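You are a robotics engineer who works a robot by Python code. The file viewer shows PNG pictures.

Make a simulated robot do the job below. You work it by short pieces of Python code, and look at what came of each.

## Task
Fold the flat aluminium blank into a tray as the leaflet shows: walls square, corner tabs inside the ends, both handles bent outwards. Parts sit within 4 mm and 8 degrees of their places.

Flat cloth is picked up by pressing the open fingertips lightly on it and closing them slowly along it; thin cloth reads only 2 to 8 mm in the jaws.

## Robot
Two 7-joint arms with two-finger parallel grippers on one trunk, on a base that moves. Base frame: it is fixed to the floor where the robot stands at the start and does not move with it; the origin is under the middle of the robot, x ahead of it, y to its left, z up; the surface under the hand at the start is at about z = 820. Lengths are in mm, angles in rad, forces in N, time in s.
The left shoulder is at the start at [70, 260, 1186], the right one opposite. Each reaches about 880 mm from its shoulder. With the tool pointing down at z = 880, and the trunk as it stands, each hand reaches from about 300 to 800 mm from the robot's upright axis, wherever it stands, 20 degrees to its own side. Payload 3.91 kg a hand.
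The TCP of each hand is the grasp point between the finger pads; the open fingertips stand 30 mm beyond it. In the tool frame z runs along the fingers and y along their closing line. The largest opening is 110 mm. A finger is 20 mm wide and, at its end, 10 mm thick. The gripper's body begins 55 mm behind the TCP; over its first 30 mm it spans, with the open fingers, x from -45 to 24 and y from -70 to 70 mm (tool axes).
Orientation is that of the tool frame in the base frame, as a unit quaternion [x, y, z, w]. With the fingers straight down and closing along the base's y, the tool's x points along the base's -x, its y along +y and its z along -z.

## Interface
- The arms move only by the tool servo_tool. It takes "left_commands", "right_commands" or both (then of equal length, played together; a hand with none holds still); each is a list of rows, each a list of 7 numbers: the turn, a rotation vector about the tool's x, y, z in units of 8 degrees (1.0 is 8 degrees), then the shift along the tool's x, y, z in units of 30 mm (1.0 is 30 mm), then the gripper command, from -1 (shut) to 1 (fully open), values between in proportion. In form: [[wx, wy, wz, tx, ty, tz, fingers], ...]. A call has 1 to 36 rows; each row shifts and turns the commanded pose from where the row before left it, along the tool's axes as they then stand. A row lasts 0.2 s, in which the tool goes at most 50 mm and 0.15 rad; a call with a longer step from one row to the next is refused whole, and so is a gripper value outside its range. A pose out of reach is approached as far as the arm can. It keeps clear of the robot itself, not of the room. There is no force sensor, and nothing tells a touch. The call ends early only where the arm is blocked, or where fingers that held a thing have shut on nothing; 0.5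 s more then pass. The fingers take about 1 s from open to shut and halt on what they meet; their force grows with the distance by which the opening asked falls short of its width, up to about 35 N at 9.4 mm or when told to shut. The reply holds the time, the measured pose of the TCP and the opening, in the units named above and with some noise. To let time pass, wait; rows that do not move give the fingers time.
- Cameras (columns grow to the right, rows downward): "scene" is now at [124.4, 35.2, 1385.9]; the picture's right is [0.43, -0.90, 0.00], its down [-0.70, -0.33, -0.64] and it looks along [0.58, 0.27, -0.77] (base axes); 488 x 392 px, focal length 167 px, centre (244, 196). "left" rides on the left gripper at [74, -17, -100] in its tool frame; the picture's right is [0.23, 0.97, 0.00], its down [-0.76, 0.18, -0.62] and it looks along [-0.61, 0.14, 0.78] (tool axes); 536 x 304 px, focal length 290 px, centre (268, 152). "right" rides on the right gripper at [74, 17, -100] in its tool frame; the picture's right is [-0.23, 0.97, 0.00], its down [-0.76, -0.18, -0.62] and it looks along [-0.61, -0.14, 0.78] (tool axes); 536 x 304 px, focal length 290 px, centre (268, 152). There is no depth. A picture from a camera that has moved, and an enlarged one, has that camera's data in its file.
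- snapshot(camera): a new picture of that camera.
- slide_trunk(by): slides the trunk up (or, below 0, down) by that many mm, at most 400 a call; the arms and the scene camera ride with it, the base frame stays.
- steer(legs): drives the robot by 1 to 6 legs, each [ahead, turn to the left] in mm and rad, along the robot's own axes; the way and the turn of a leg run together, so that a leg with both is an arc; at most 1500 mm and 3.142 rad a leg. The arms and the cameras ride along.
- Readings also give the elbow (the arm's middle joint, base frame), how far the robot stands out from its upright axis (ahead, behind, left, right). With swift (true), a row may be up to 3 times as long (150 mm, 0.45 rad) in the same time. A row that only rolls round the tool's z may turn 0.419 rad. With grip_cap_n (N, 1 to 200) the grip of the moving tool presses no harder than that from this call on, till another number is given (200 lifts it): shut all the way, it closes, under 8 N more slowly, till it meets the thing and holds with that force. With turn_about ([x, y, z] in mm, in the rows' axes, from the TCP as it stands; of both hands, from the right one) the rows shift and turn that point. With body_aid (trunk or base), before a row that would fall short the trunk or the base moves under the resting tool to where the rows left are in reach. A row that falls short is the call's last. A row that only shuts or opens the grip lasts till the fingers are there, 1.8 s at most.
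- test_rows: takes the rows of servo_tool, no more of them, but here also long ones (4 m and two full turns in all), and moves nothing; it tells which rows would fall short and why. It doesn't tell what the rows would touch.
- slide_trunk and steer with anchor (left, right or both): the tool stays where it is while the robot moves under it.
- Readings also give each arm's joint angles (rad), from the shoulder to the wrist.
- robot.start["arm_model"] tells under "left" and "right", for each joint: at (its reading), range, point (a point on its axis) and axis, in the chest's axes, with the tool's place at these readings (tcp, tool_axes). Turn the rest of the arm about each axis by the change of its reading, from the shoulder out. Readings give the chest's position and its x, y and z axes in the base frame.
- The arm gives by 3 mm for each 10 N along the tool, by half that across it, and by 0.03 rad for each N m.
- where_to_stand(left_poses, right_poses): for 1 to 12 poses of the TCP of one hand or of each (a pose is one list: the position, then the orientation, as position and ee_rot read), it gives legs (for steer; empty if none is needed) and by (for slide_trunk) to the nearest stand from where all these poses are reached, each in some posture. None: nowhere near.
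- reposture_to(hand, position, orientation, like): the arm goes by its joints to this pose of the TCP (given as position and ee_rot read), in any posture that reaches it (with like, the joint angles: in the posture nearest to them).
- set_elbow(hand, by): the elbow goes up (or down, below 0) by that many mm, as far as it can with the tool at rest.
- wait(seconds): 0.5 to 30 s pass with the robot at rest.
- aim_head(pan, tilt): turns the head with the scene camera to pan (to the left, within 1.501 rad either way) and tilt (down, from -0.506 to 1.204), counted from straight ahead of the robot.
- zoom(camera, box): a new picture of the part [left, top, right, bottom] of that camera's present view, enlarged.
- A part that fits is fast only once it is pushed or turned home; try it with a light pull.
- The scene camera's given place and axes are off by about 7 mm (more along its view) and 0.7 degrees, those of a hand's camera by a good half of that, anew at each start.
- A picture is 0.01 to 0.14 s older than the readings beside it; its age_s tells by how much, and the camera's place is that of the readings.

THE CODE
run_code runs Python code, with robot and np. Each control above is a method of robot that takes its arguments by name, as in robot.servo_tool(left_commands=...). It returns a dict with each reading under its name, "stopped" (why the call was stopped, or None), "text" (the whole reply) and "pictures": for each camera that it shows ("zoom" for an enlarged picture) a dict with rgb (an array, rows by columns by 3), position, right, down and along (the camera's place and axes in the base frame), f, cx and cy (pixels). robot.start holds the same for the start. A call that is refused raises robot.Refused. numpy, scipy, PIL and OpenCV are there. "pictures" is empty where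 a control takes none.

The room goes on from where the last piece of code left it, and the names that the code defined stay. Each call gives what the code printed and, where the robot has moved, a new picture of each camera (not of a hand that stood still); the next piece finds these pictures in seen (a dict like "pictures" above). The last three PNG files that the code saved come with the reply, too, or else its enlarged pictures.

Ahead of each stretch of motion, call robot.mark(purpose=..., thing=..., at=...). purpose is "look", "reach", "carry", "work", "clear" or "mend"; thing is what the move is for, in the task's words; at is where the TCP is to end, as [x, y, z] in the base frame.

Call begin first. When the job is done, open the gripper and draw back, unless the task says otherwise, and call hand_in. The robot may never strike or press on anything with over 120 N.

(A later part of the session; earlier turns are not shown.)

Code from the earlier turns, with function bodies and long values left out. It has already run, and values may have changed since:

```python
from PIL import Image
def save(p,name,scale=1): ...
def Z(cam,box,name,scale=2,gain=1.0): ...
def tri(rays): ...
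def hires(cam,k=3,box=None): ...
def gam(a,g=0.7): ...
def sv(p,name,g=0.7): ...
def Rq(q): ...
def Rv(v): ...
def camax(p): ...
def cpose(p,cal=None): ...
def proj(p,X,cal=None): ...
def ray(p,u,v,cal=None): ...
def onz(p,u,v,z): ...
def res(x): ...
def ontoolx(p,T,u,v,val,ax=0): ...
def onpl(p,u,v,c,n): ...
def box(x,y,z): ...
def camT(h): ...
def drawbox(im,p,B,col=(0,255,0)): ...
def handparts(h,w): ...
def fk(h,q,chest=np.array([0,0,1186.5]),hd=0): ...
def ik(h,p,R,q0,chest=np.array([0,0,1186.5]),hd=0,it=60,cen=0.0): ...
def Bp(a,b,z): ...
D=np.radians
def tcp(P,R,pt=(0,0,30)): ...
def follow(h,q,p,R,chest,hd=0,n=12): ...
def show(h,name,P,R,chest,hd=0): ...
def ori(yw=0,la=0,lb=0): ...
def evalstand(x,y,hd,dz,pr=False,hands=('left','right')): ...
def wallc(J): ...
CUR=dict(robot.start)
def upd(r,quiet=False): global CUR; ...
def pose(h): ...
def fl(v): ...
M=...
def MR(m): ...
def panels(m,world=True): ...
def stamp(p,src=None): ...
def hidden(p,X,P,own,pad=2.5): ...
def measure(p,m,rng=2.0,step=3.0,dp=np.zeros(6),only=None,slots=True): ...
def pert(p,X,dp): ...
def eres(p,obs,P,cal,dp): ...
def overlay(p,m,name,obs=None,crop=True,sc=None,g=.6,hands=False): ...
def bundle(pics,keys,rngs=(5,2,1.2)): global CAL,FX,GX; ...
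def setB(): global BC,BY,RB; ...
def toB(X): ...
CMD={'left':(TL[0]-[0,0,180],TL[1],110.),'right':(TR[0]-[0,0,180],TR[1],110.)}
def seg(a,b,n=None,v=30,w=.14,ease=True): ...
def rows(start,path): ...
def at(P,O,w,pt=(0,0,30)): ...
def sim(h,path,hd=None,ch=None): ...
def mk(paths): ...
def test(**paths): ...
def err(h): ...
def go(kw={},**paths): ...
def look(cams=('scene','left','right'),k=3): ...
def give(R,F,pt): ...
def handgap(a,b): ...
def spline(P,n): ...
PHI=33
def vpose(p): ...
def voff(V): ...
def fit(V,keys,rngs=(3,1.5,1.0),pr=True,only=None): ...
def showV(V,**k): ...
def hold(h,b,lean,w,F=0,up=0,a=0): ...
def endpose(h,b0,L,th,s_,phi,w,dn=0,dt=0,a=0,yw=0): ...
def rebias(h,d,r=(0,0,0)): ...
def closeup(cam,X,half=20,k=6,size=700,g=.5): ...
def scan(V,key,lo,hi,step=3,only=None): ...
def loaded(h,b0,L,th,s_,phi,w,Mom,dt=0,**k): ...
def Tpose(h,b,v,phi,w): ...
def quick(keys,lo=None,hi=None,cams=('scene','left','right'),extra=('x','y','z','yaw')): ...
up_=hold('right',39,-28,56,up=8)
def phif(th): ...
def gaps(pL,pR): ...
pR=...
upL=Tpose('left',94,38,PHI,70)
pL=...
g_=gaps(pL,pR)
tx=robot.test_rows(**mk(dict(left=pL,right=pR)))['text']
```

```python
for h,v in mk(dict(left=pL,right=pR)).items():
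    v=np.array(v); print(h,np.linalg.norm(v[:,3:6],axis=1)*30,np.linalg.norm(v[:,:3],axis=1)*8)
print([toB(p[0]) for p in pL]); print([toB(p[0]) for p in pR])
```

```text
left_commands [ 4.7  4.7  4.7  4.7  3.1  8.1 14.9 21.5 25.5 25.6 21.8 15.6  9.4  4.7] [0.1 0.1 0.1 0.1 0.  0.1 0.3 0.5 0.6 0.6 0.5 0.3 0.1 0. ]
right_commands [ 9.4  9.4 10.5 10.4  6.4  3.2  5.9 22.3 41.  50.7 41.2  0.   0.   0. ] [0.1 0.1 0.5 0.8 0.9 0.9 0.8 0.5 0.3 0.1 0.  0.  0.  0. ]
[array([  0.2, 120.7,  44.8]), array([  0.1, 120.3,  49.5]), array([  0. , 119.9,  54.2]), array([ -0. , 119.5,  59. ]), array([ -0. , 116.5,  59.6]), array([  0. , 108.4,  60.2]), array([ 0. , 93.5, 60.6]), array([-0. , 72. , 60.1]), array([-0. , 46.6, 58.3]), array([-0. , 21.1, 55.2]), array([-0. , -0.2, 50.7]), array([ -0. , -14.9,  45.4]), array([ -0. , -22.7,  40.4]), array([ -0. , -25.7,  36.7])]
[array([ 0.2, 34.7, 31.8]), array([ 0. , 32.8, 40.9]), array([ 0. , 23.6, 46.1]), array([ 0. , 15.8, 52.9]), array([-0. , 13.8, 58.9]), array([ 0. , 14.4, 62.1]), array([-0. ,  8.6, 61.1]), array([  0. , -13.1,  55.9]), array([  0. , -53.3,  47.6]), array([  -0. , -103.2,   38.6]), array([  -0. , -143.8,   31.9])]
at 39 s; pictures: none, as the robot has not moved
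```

```python
pR=seg(CMD['right'],up_,2,ease=False)+spline([up_,hold('right',10,-29,70,up=35),Tpose('right',122,52,PHI,110),endpose('right',83,24,0,-16,PHI,110,-3)],10)
pL=seg(CMD['left'],upL,3,ease=False)+spline([upL,Tpose('left',80,42,PHI,56),hold('left',-20,30,56,up=28),hold('left',-33,30,56,up=4)],10)
def chk(**paths):
    for h,v in paths.items():
        sim(h,v); print(' ',[tuple(np.round(toB(p[0]+p[1]@[0,0,30])).astype(int).tolist()) for p in v])
        rw=np.array(rows(CMD[h],v)); assert np.linalg.norm(rw[:,3:6],axis=1).max()*30<49 and np.linalg.norm(rw[:,:3],axis=1).max()*D(8)<.149,'step'
    g_=gaps(paths.get('left',[pose('left')+(CMD['left'][2],)]),paths.get('right',[pose('right')+(CMD['right'][2],)])); print('gaps',g_)
    tx=robot.test_rows(**mk(paths))['text']; print(tx); assert 'every row is in reach' in tx
    return min(g_)
assert chk(left=pL,right=pR)>30
robot.mark(purpose='reach',thing='right corner tabs',at=fl(pR[-1][0]))
go(left=pL,right=pR)
V18=quick(('tFL','tNL','wN','wF','eL','eR')); showV(V18)
```

```text
sim left 13 q [1.93, 0.1, -1.87, 1.3, -0.92, 0.73, 1.08] err 0.1 wall 61 leaflet 112 lowest 854 elb [ 250.   438.  1131.3]
  [(0, 104, 21), (0, 104, 28), (0, 103, 34), (0, 100, 34), (0, 92, 35), (0, 77, 35), (0, 56, 35), (0, 31, 33), (0, 6, 29), (0, -15, 25), (0, -30, 19), (0, -38, 14), (0, -41, 11)]
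sim right 12 q [1.8, 0.75, -1.54, 2.04, -1.09, 0.15, -1.38] err 0.1 wall 414 leaflet 69 lowest 849 elb [ 551.5 -267.7 1074.1]
  [(0, 49, 5), (0, 47, 14), (0, 41, 19), (0, 29, 24), (0, 8, 30), (0, -21, 35), (0, -53, 36), (0, -83, 34), (0, -107, 29), (0, -121, 21), (0, -127, 13), (0, -127, 7)]
gaps [43, 42, 47, 55, 67, 81, 92, 97, 96, 90, 82, 75, 72]
every row is in reach
left [511.7, 228.9, 887.9] w 54.9 q [1.927, 0.087, -1.847, 1.285, -0.946, 0.731, 1.059] elb [251.4, 436.2, 1131.7]
right [525.4, 111.2, 881.1] w 108.0 q [1.808, 0.761, -1.543, 2.044, -1.089, 0.154, -1.365] elb [554.1, -268.3, 1077.6]
t 42.8 [-1.9, 0.9, 0.494] [1.2, 1.0, 1004.6] [645.0, 284.0, 338.0, 565.0]
 off left [-0.   0.4  2.6] [ 0.  -0.1 -0.4]
 off right [-0.1  0.   0.6] [-0.3 -0.  -0.2]
fit 27.3 924 {'x': (508.7, 0.3), 'y': (254.5, 0.3), 'z': (848.5, 0.3), 'yaw': (6.7, 0.0), 'tFL': (67.5, 1.0), 'tNL': (70.1, 0.8), 'wN': (-1.4, 0.1), 'wF': (0.2, 0.1), 'eL': (0.1, 0.2), 'eR': (-0.1, 0.1)}
 seen off left [-0.2  0.6  0.6] [-0.03, -0.09, -0.29]
 seen off right [ 0.8 -0.7  0.8] [-0.29, -0.17, -0.27]
at 43 s; pictures: scene, right, left, a.png, b.png, c.png
```

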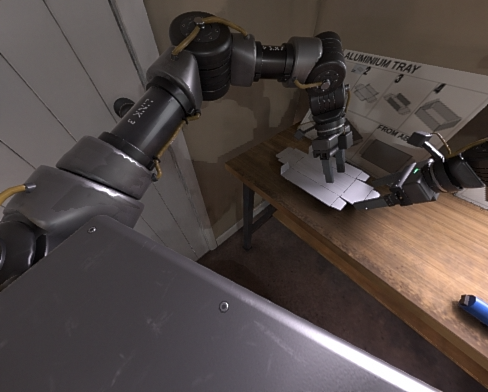

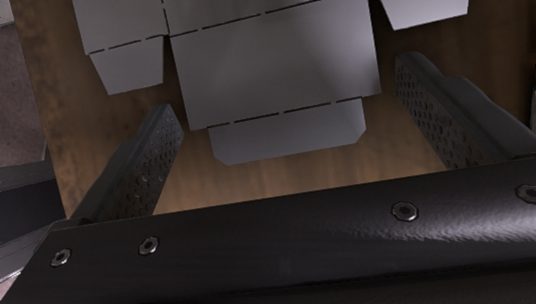

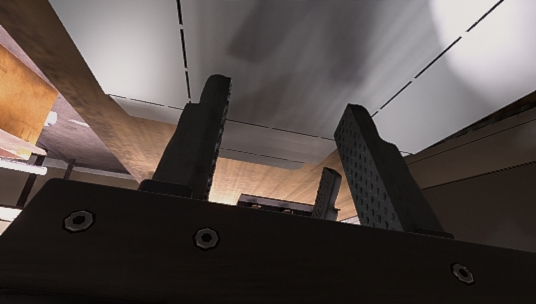

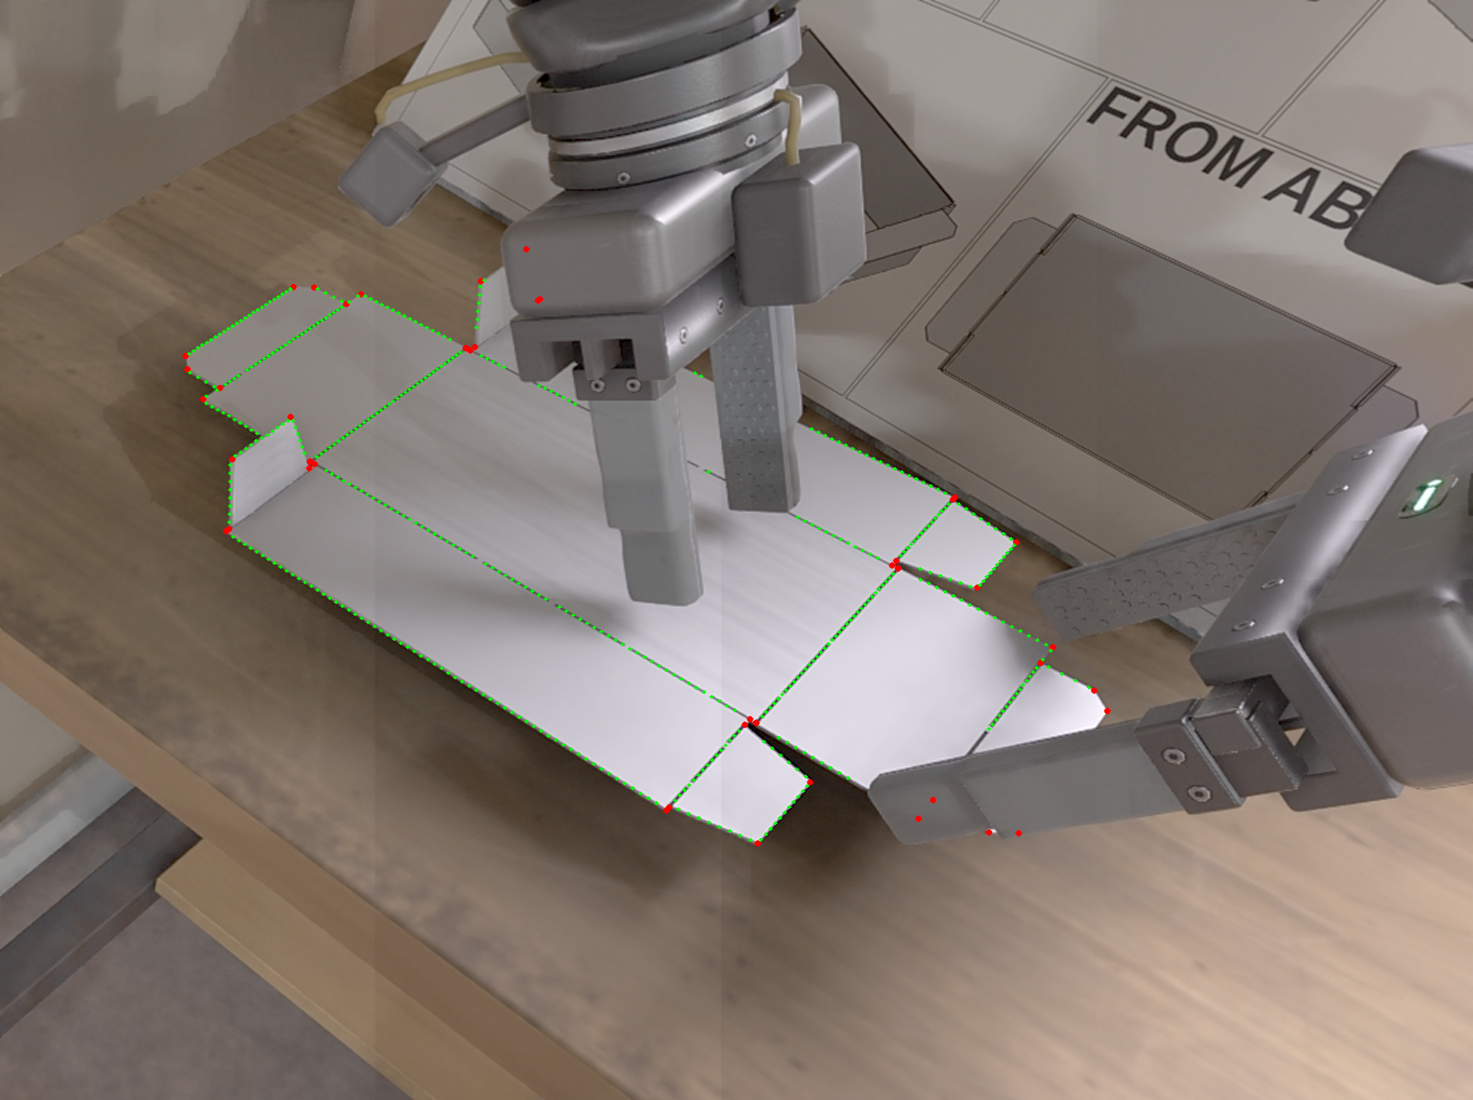

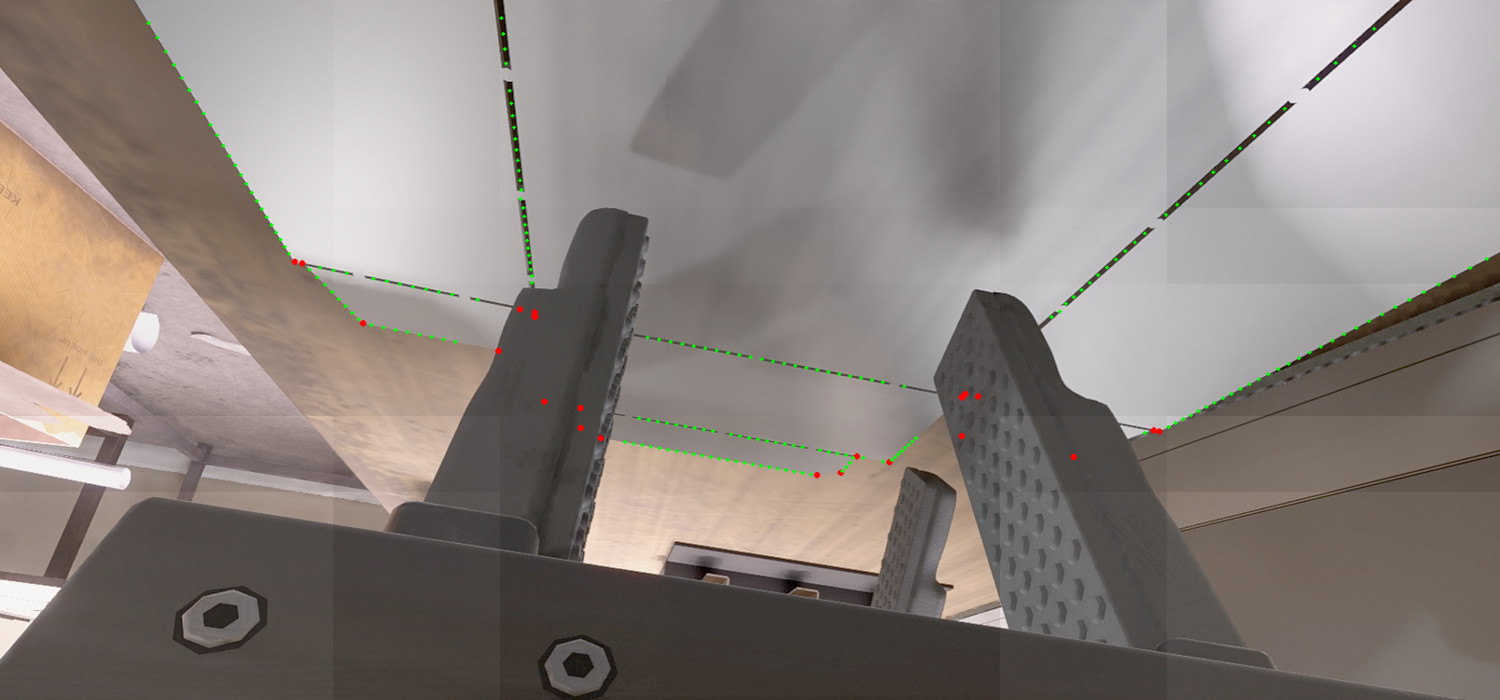

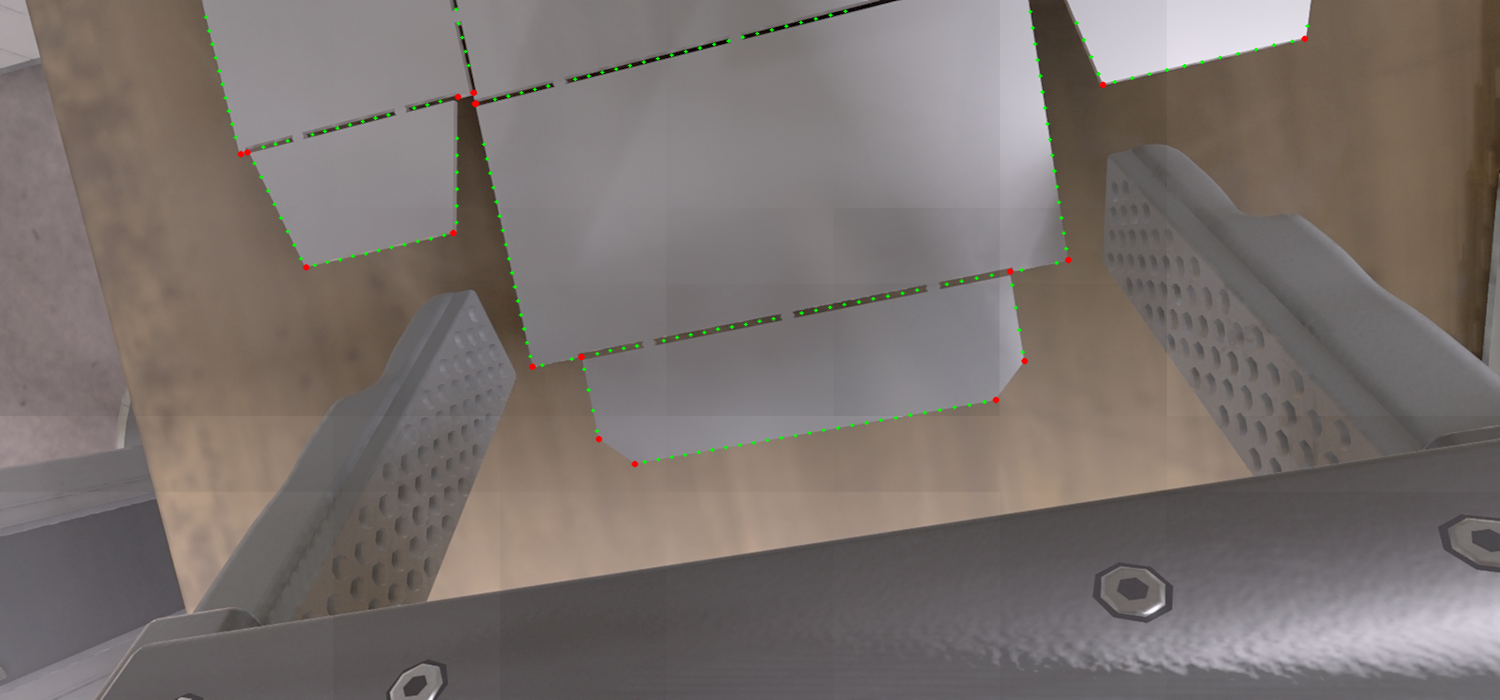

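```python
M.update(x=508.8,y=254.1,z=848.5,yaw=6.67,eL=0.,eR=0.,tFL=69.5); setB()
rebias('left',(-.1,.5,1.2),(0,-.1,-.3)); rebias('right',(.6,-.4,.7),(-.29,-.1,-.25))
pL=seg(CMD['left'],hold('left',-33,30,56),2,ease=False); pL+=seg(pL[-1],hold('left',-33,30,56,F=38),3,ease=False)
pR=seg(CMD['right'],endpose('right',83,24,0,11,PHI,110,-2),5)
robot.mark(purpose='work',thing='aluminium blank (hold it down)',at=fl(hold('left',-33,30,56)[0]))
go(left=pL,right=pR)
V19=quick(('ra','rb')); M.update(ra=0.,rb=0.); overlay(V19[2],M,'a.png',V19[2]['obs'],crop=False)
b_=dict(robot.snapshot(camera='scene')['pictures']['scene'],cam='scene'); o_,d_=ray(b_,122,105); print('knob',o_+d_*(575-o_[1])/d_[1])
```

```text
left [512.8, 228.7, 882.3] w 54.7 q [1.913, 0.087, -1.845, 1.283, -0.944, 0.717, 1.063] elb [250.5, 438.4, 1125.4]
right [523.6, 125.6, 858.6] w 108.0 q [1.751, 0.731, -1.555, 2.023, -1.052, 0.098, -1.395] elb [557.3, -253.1, 1058.8]
t 44.9 [-1.9, 0.9, 0.494] [-1.3, 0.6, 1005.0] [644.0, 284.0, 339.0, 554.0]
 off left [ 1.   2.2 11.1] [-0.1 -0.2  0.2]
 off right [-0.2 -1.1  0.3] [ 0.3 -0.1  0.2]
fit 31.1 896 {'x': (508.3, 0.3), 'y': (254.2, 0.3), 'z': (848.5, 0.3), 'yaw': (6.7, 0.0), 'ra': (-0.0, 0.0), 'rb': (0.1, 0.0)}
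 seen off left [-0.4  2.3  9.5] [-0.05, -0.11, 0.28]
 seen off right [-0.2 -1.2  0.1] [0.33, -0.11, 0.25]
knob [  95.   575.  1044.3]
at 45 s; pictures: scene, right, left, a.png
```

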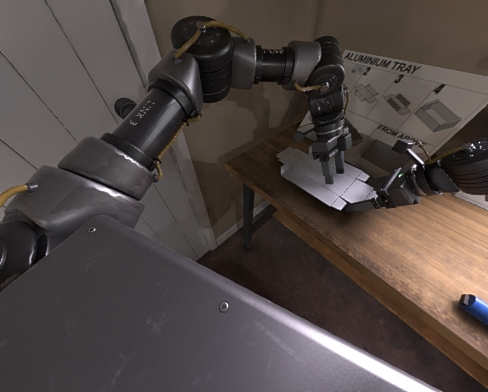

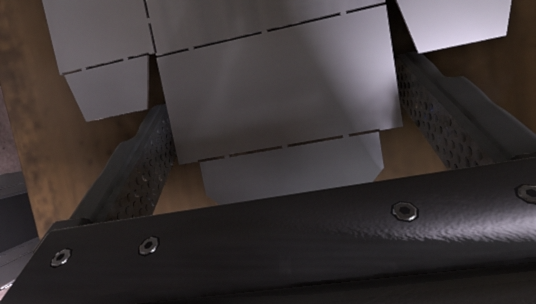

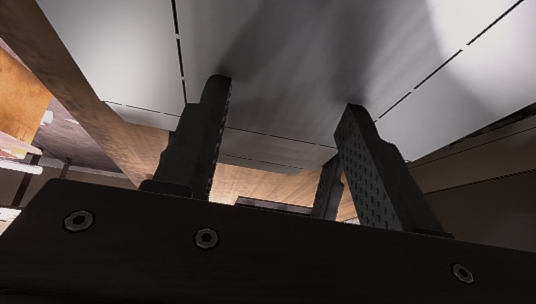

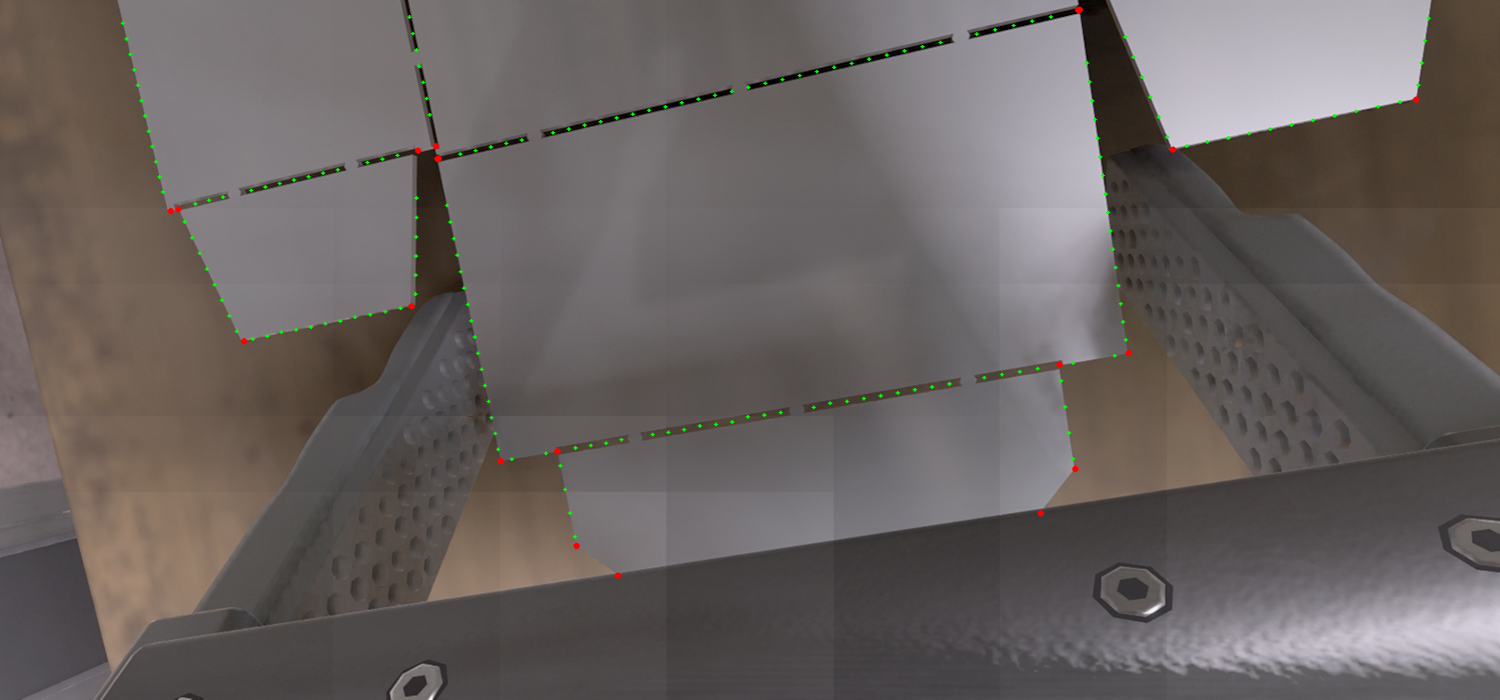

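```python
rebias('right',(-.2,-.8,.2),(.2,-.1,.2))
p_,R_,_=CMD['right']
robot.mark(purpose='work',thing='right corner tabs',at=fl(endpose('right',83,24,105,8,PHI,110)[0]))
go(right=[(p_,R_,104.5),(p_,R_,110)])
assert CUR['right_gripper_width']>109.2
pR=[endpose('right',83,24,0,11,PHI,110,0),endpose('right',83,24,3,10.5,PHI,110,1)]+[endpose('right',83,24,th,9.5,PHI,110,.8,min(2,th/8)) for th in (11,20,30,40)]
go(right=pR)
V20=quick(('tFR','tNR'),10,60)
pR=[loaded('right',83,24,th,8,PHI,110,250,.4) for th in (48,58,68,78,88,97,104)]
go(right=pR)
V21=quick(('tFR','tNR'),70,120)
for V in (V20,V21): t_,R_=vpose(V[2]); print(toB(t_+R_@[10,-55,30]),toB(t_+R_@[10,55,30]))
sv(V20[2],'a.png',.55); overlay(V21[2],M,'b.png',V21[2]['obs'],crop=False); overlay(V21[0],M,'c.png',V21[0]['obs'],crop=False)
```

```text
left [512.8, 228.7, 882.3] w 54.7 q [1.913, 0.087, -1.843, 1.283, -0.944, 0.717, 1.063] elb [250.5, 438.4, 1125.4]
right [523.2, 126.9, 859.4] w 109.9 q [1.751, 0.73, -1.553, 2.023, -1.054, 0.096, -1.391] elb [556.0, -250.6, 1063.6]
t 45.7 [-1.9, 0.9, 0.494] [-1.3, 0.6, 1005.0] [644.0, 284.0, 339.0, 554.0]
 off left [ 1.   2.2 11.1] [-0.1 -0.2  0.2]
 off right [-0.3  1.   0.9] [ 0.  -0.1  0.1]
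left [512.8, 228.6, 882.4] w 54.7 q [1.911, 0.089, -1.845, 1.286, -0.944, 0.714, 1.063] elb [246.9, 436.3, 1126.8]
right [522.8, 131.7, 874.7] w 109.6 q [1.794, 0.702, -1.56, 2.002, -1.07, 0.133, -1.361] elb [556.0, -245.7, 1075.9]
t 47.4 [-1.9, 0.9, 0.494] [0.1, -1.1, 1006.8] [644.0, 284.0, 338.0, 546.0]
 off left [ 1.   2.1 11.2] [ 0.1 -0.1  0.1]
 off right [-0.3 -3.  -3.4] [-0.5  0.2 -0.1]
tFR [(36, 31.0), (32, 28.0), (31, 25.0), (30, 34.0)]
tNR [(54, 31.0), (53, 28.0), (53, 25.0), (47, 34.0)]
fit 48.0 813 {'x': (508.5, 0.3), 'y': (254.0, 0.3), 'z': (848.6, 0.3), 'yaw': (6.7, 0.0), 'tFR': (27.2, 0.7), 'tNR': (27.7, 0.5)}
 seen off left [0.  1.5 9.3] [0.04, -0.11, 0.29]
 seen off right [ 0.3 -3.6 -3.2] [-0.46, 0.25, -0.06]
left [512.8, 228.6, 882.3] w 54.7 q [1.911, 0.087, -1.847, 1.285, -0.944, 0.714, 1.061] elb [246.9, 436.3, 1126.8]
right [520.3, 150.8, 884.4] w 109.6 q [1.805, 0.656, -1.548, 1.967, -1.075, 0.134, -1.339] elb [555.9, -227.6, 1083.3]
t 49.3 [-1.9, 0.9, 0.494] [-0.2, -1.3, 1006.8] [644.0, 284.0, 338.0, 531.0]
 off left [ 1.   2.1 11.1] [ 0.1 -0.1  0.1]
 off right [-0.6 -2.4  1.5] [ 0.1  0.3 -0.2]
tFR [(39, 106.0), (38, 103.0), (36, 100.0), (29, 109.0)]
tNR [(59, 106.0), (58, 103.0), (56, 100.0), (40, 109.0)]
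fit 43.9 830 {'x': (508.0, 0.3), 'y': (253.9, 0.3), 'z': (848.5, 0.3), 'yaw': (6.7, 0.0), 'tFR': (105.1, 0.4), 'tNR': (104.5, 0.4)}
 seen off left [-0.8  2.6  9.8] [0.14, -0.16, 0.28]
 seen off right [-0.4 -3.3  2.7] [0.12, 0.17, -0.49]
[-54.7 -99.2   6.8] [ 55.3 -99.3   6.3]
[-55.3 -79.6  17.6] [ 54.7 -80.5  17.3]
at 49 s; pictures: scene, right, a.png, b.png, c.png
```

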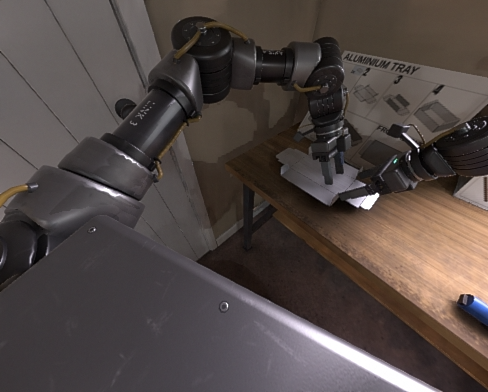

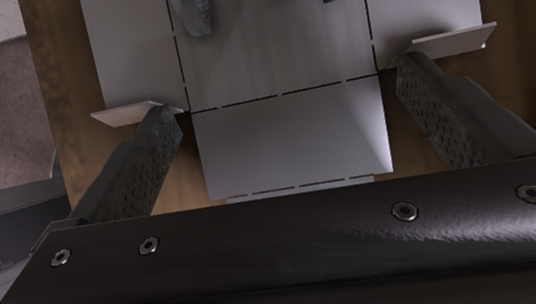

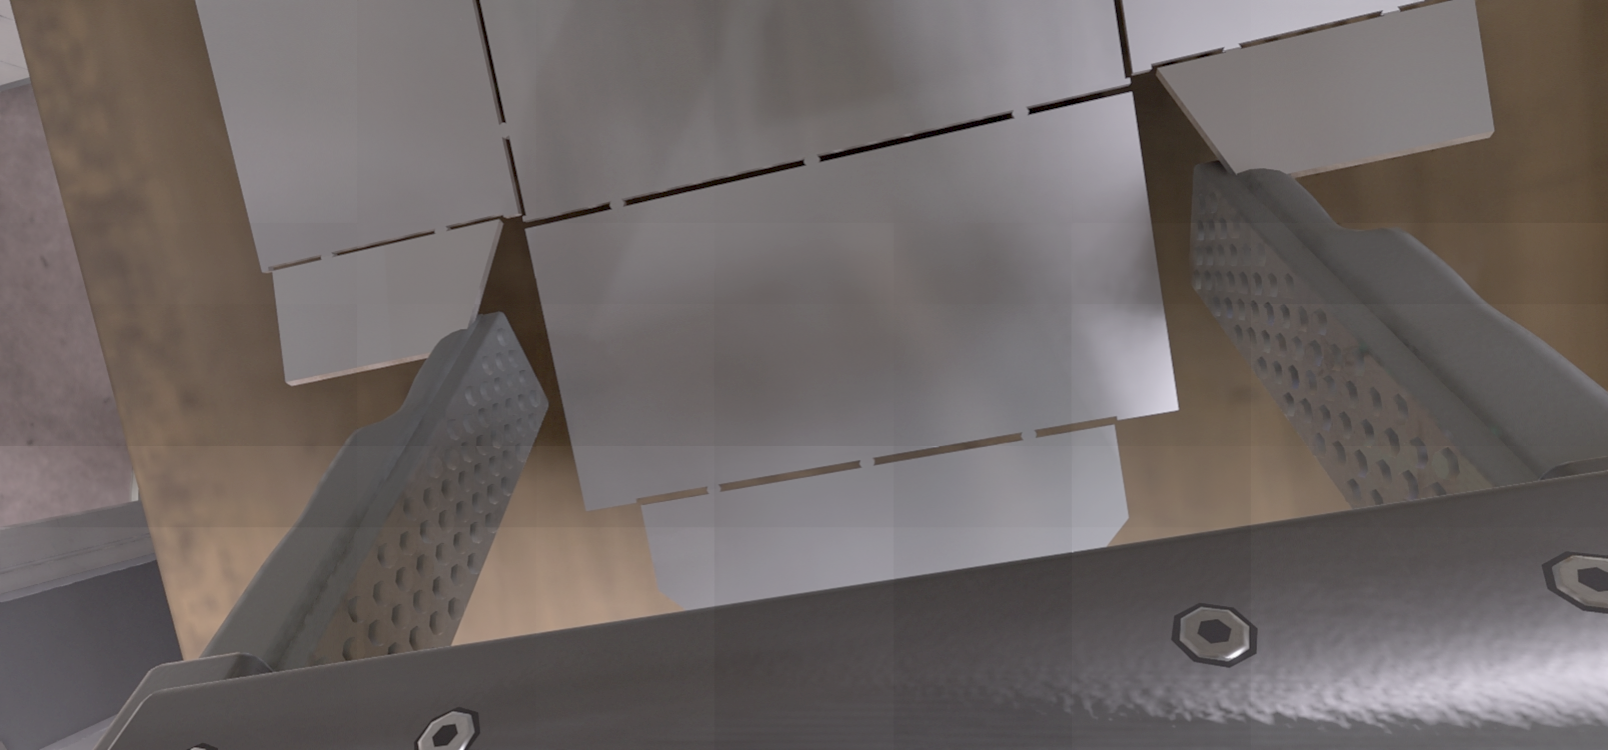

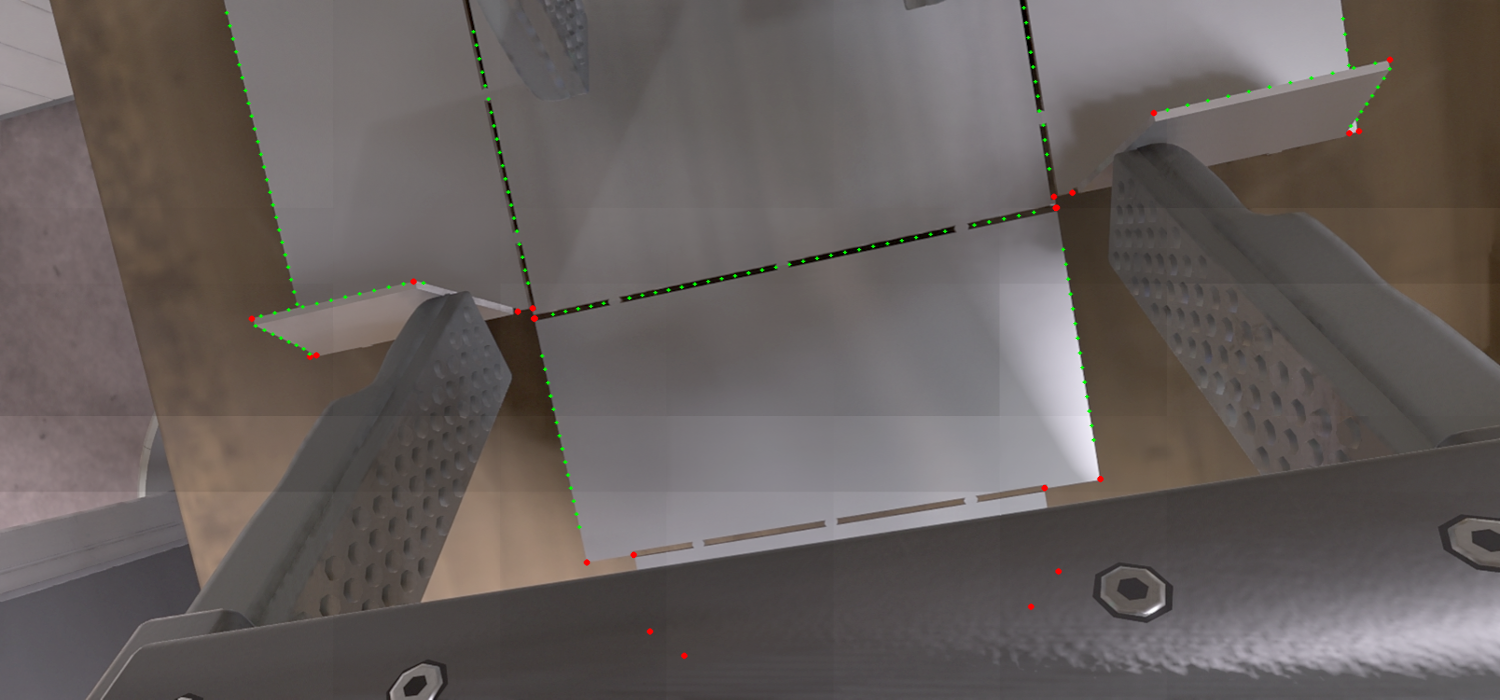

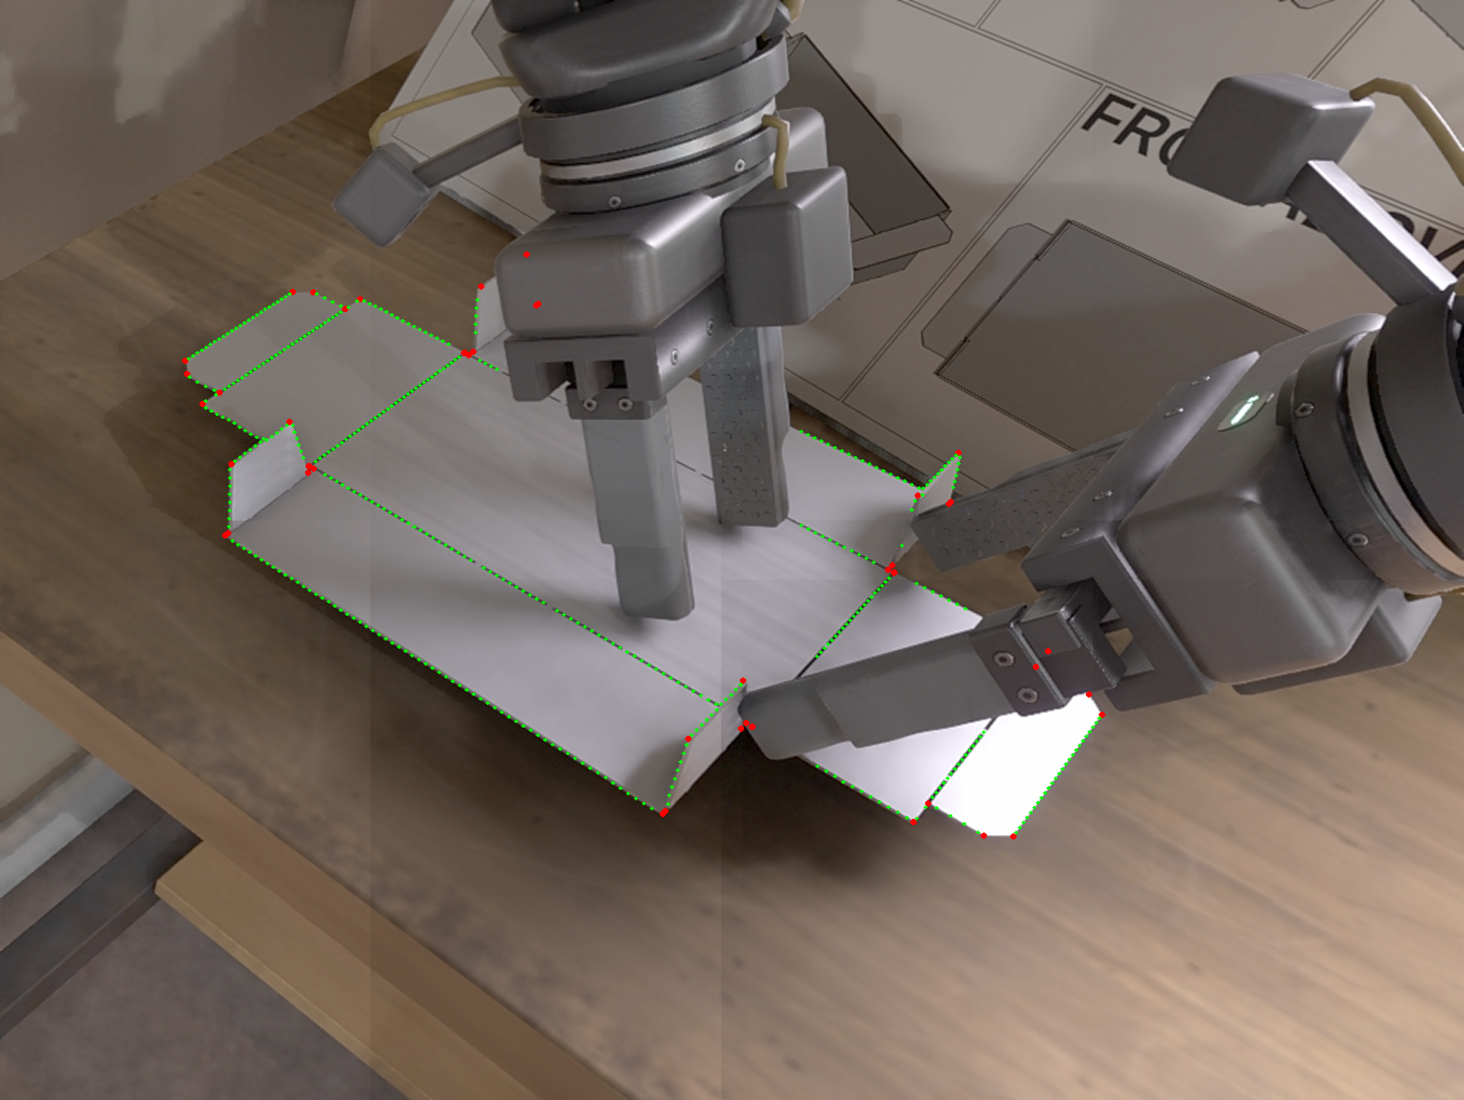

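```python
pR=[loaded('right',83,24,th,7,PHI,110,Mo,0) for th,Mo in ((99,170),(92,90),(84,30),(76,0),(68,0),(62,0))]
robot.mark(purpose='clear',thing='right corner tabs',at=fl(pR[-1][0]))
go(right=pR)
V22=quick(('tFR','tNR'),40,110)
for V in (V22,): t_,R_=vpose(V[2]); print(toB(t_+R_@[10,-55,30]),toB(t_+R_@[10,55,30]))
overlay(V22[2],M,'b.png',V22[2]['obs'],crop=False)
Image.fromarray(np.hstack([closeup('scene',Bp(-62,-92,18),22),closeup('scene',Bp(62,-92,18),22)])).save('a.png')
```

```text
left [512.7, 228.6, 882.3] w 54.7 q [1.911, 0.089, -1.845, 1.285, -0.944, 0.714, 1.063] elb [246.9, 436.3, 1126.8]
right [522.3, 138.6, 883.9] w 110.0 q [1.799, 0.693, -1.545, 1.993, -1.073, 0.134, -1.353] elb [553.1, -240.2, 1078.9]
t 51.7 [-1.9, 0.9, 0.494] [-1.0, -1.7, 1007.3] [644.0, 284.0, 339.0, 543.0]
 off left [ 0.9  2.1 11.1] [ 0.  -0.1  0.2]
 off right [-0.   0.8 -0. ] [ 0.2  0.1 -0.3]
tFR [(34, 61.0), (32, 58.0), (30, 55.0), (28, 82.0)]
tNR [(50, 61.0), (50, 58.0), (49, 55.0), (48, 82.0)]
fit 40.0 835 {'x': (508.1, 0.3), 'y': (253.9, 0.3), 'z': (848.3, 0.3), 'yaw': (6.7, 0.0), 'tFR': (56.9, 0.5), 'tNR': (55.0, 0.4)}
 seen off left [-0.6  2.3  9.6] [-0.01, -0.12, 0.19]
 seen off right [ 0.1 -0.2 -0.7] [0.17, -0.02, -0.23]
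[-54.8 -92.3  15. ] [ 55.2 -92.7  15. ]
at 52 s; pictures: scene, right, b.png, a.png
```

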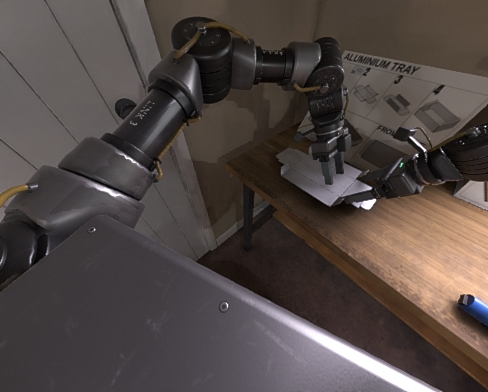

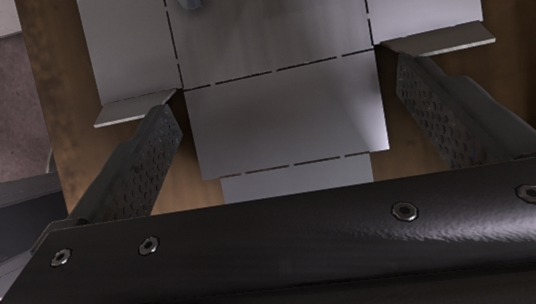

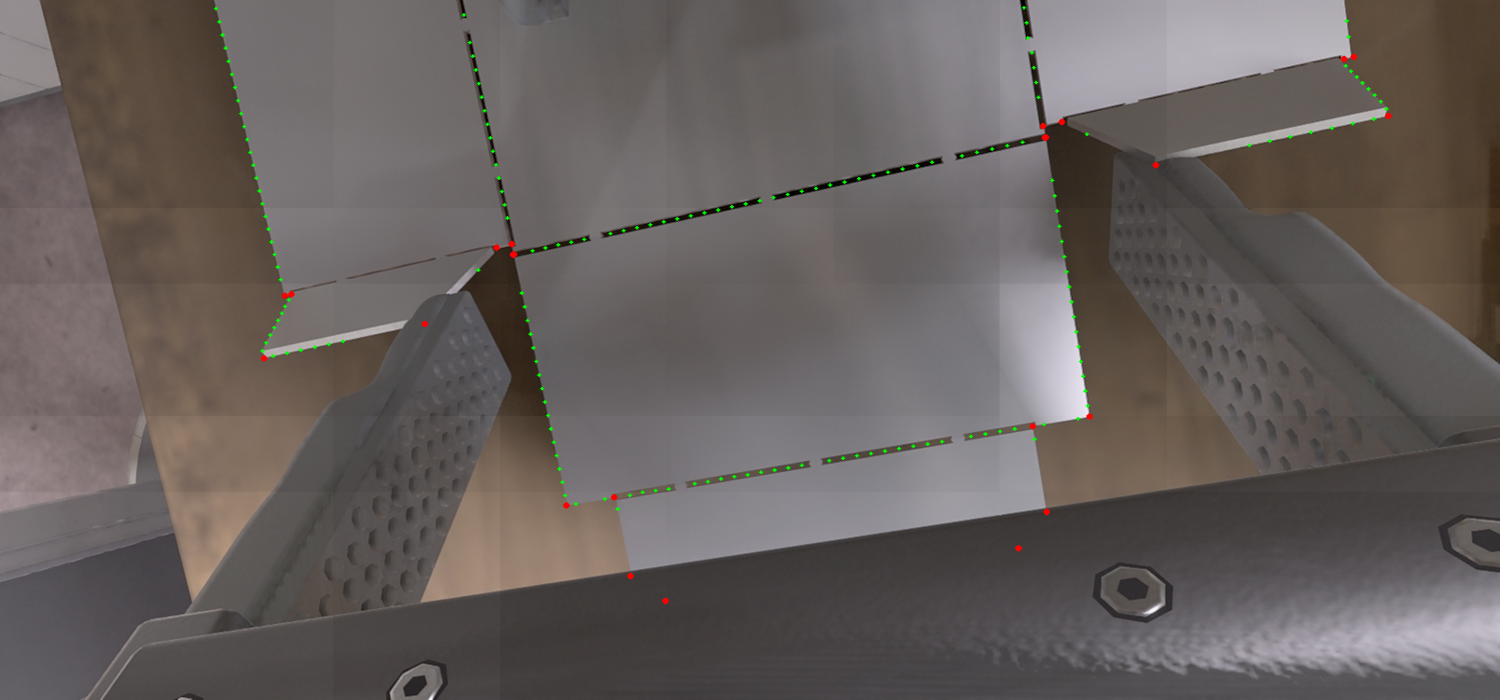

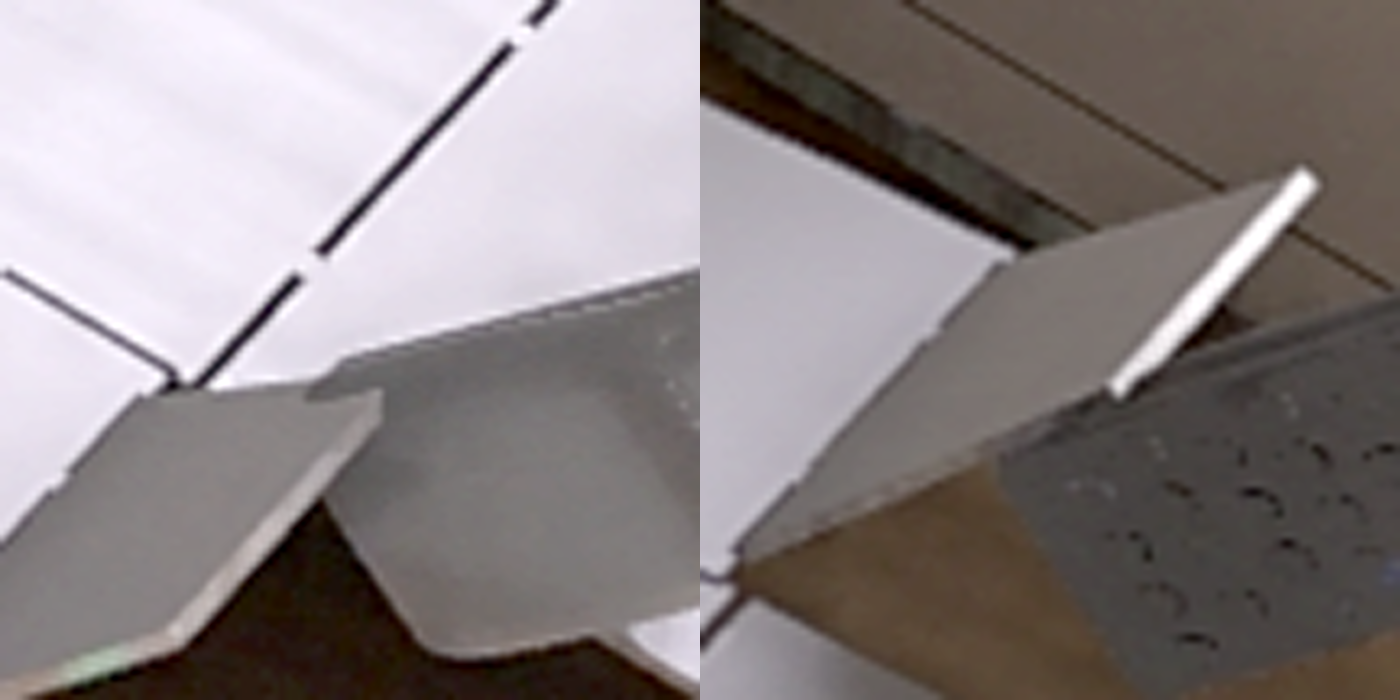

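```python
M.update(x=508.3,y=254.0,z=848.5); setB()
pR=[loaded('right',83,24,th,7.5,phif(th),110,Mo,.4) for th,Mo in ((72,100),(86,190),(100,240),(112,240),(124,240),(135,240),(144,240),(150,240))]
assert chk(right=pR)>12
robot.mark(purpose='work',thing='right corner tabs',at=fl(endpose('right',83,24,152,8,24,110)[0]))
go(right=pR)
V23=quick(('tFR','tNR'),120,170); fit(V23,['wN','wF','tFR','tNR'])
overlay(V23[2],M,'b.png',V23[2]['obs'],crop=False); overlay(V23[0],M,'a.png',V23[0]['obs'],crop=False)
```

```text
sim right 8 q [1.85, 0.51, -1.6, 1.85, -1.18, 0.19, -1.33] err 0.1 wall 527 leaflet 76 lowest 846 elb [ 550.7 -177.7 1103. ]
  [(0, -96, 11), (0, -91, 12), (0, -87, 10), (0, -83, 9), (0, -81, 7), (0, -79, 5), (0, -77, 3), (0, -77, 1)]
gaps [42, 37, 33, 30, 27, 26, 25, 25]
every row is in reach
left [512.7, 228.6, 882.3] w 54.7 q [1.911, 0.087, -1.847, 1.283, -0.944, 0.714, 1.061] elb [246.9, 436.3, 1126.8]
right [518.1, 164.3, 880.9] w 109.9 q [1.854, 0.525, -1.59, 1.864, -1.189, 0.188, -1.326] elb [551.5, -181.3, 1101.3]
t 53.6 [-1.9, 0.9, 0.494] [-0.6, -0.4, 1006.2] [644.0, 284.0, 338.0, 485.0]
 off left [ 0.9  2.1 11.1] [ 0.1 -0.2  0.3]
 off right [-0.7 -1.4  3.5] [ 0.4  0.1 -0.1]
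tFR [(44, 159.0), (43, 156.0), (42, 162.0), (40, 153.0)]
tNR [(60, 159.0), (59, 156.0), (57, 153.0), (46, 162.0)]
fit 67.8 811 {'x': (508.2, 0.3), 'y': (253.6, 0.3), 'z': (848.3, 0.3), 'yaw': (6.7, 0.0), 'tFR': (155.9, 0.6), 'tNR': (154.6, 0.5)}
 seen off left [-0.7  2.6  9.9] [0.12, -0.11, 0.29]
 seen off right [ 0.6 -2.1  3.9] [0.34, 0.1, -0.3]
fit 35.2 804 {'wN': (-2.7, 0.1), 'wF': (-0.6, 0.1), 'tFR': (155.2, 0.5), 'tNR': (153.7, 0.4)}
 seen off left [-0.6  1.8  9.3] [0.03, -0.18, 0.28]
 seen off right [ 0.5 -2.2  3.3] [0.29, 0.04, -0.32]
at 54 s; pictures: scene, right, b.png, a.png
```

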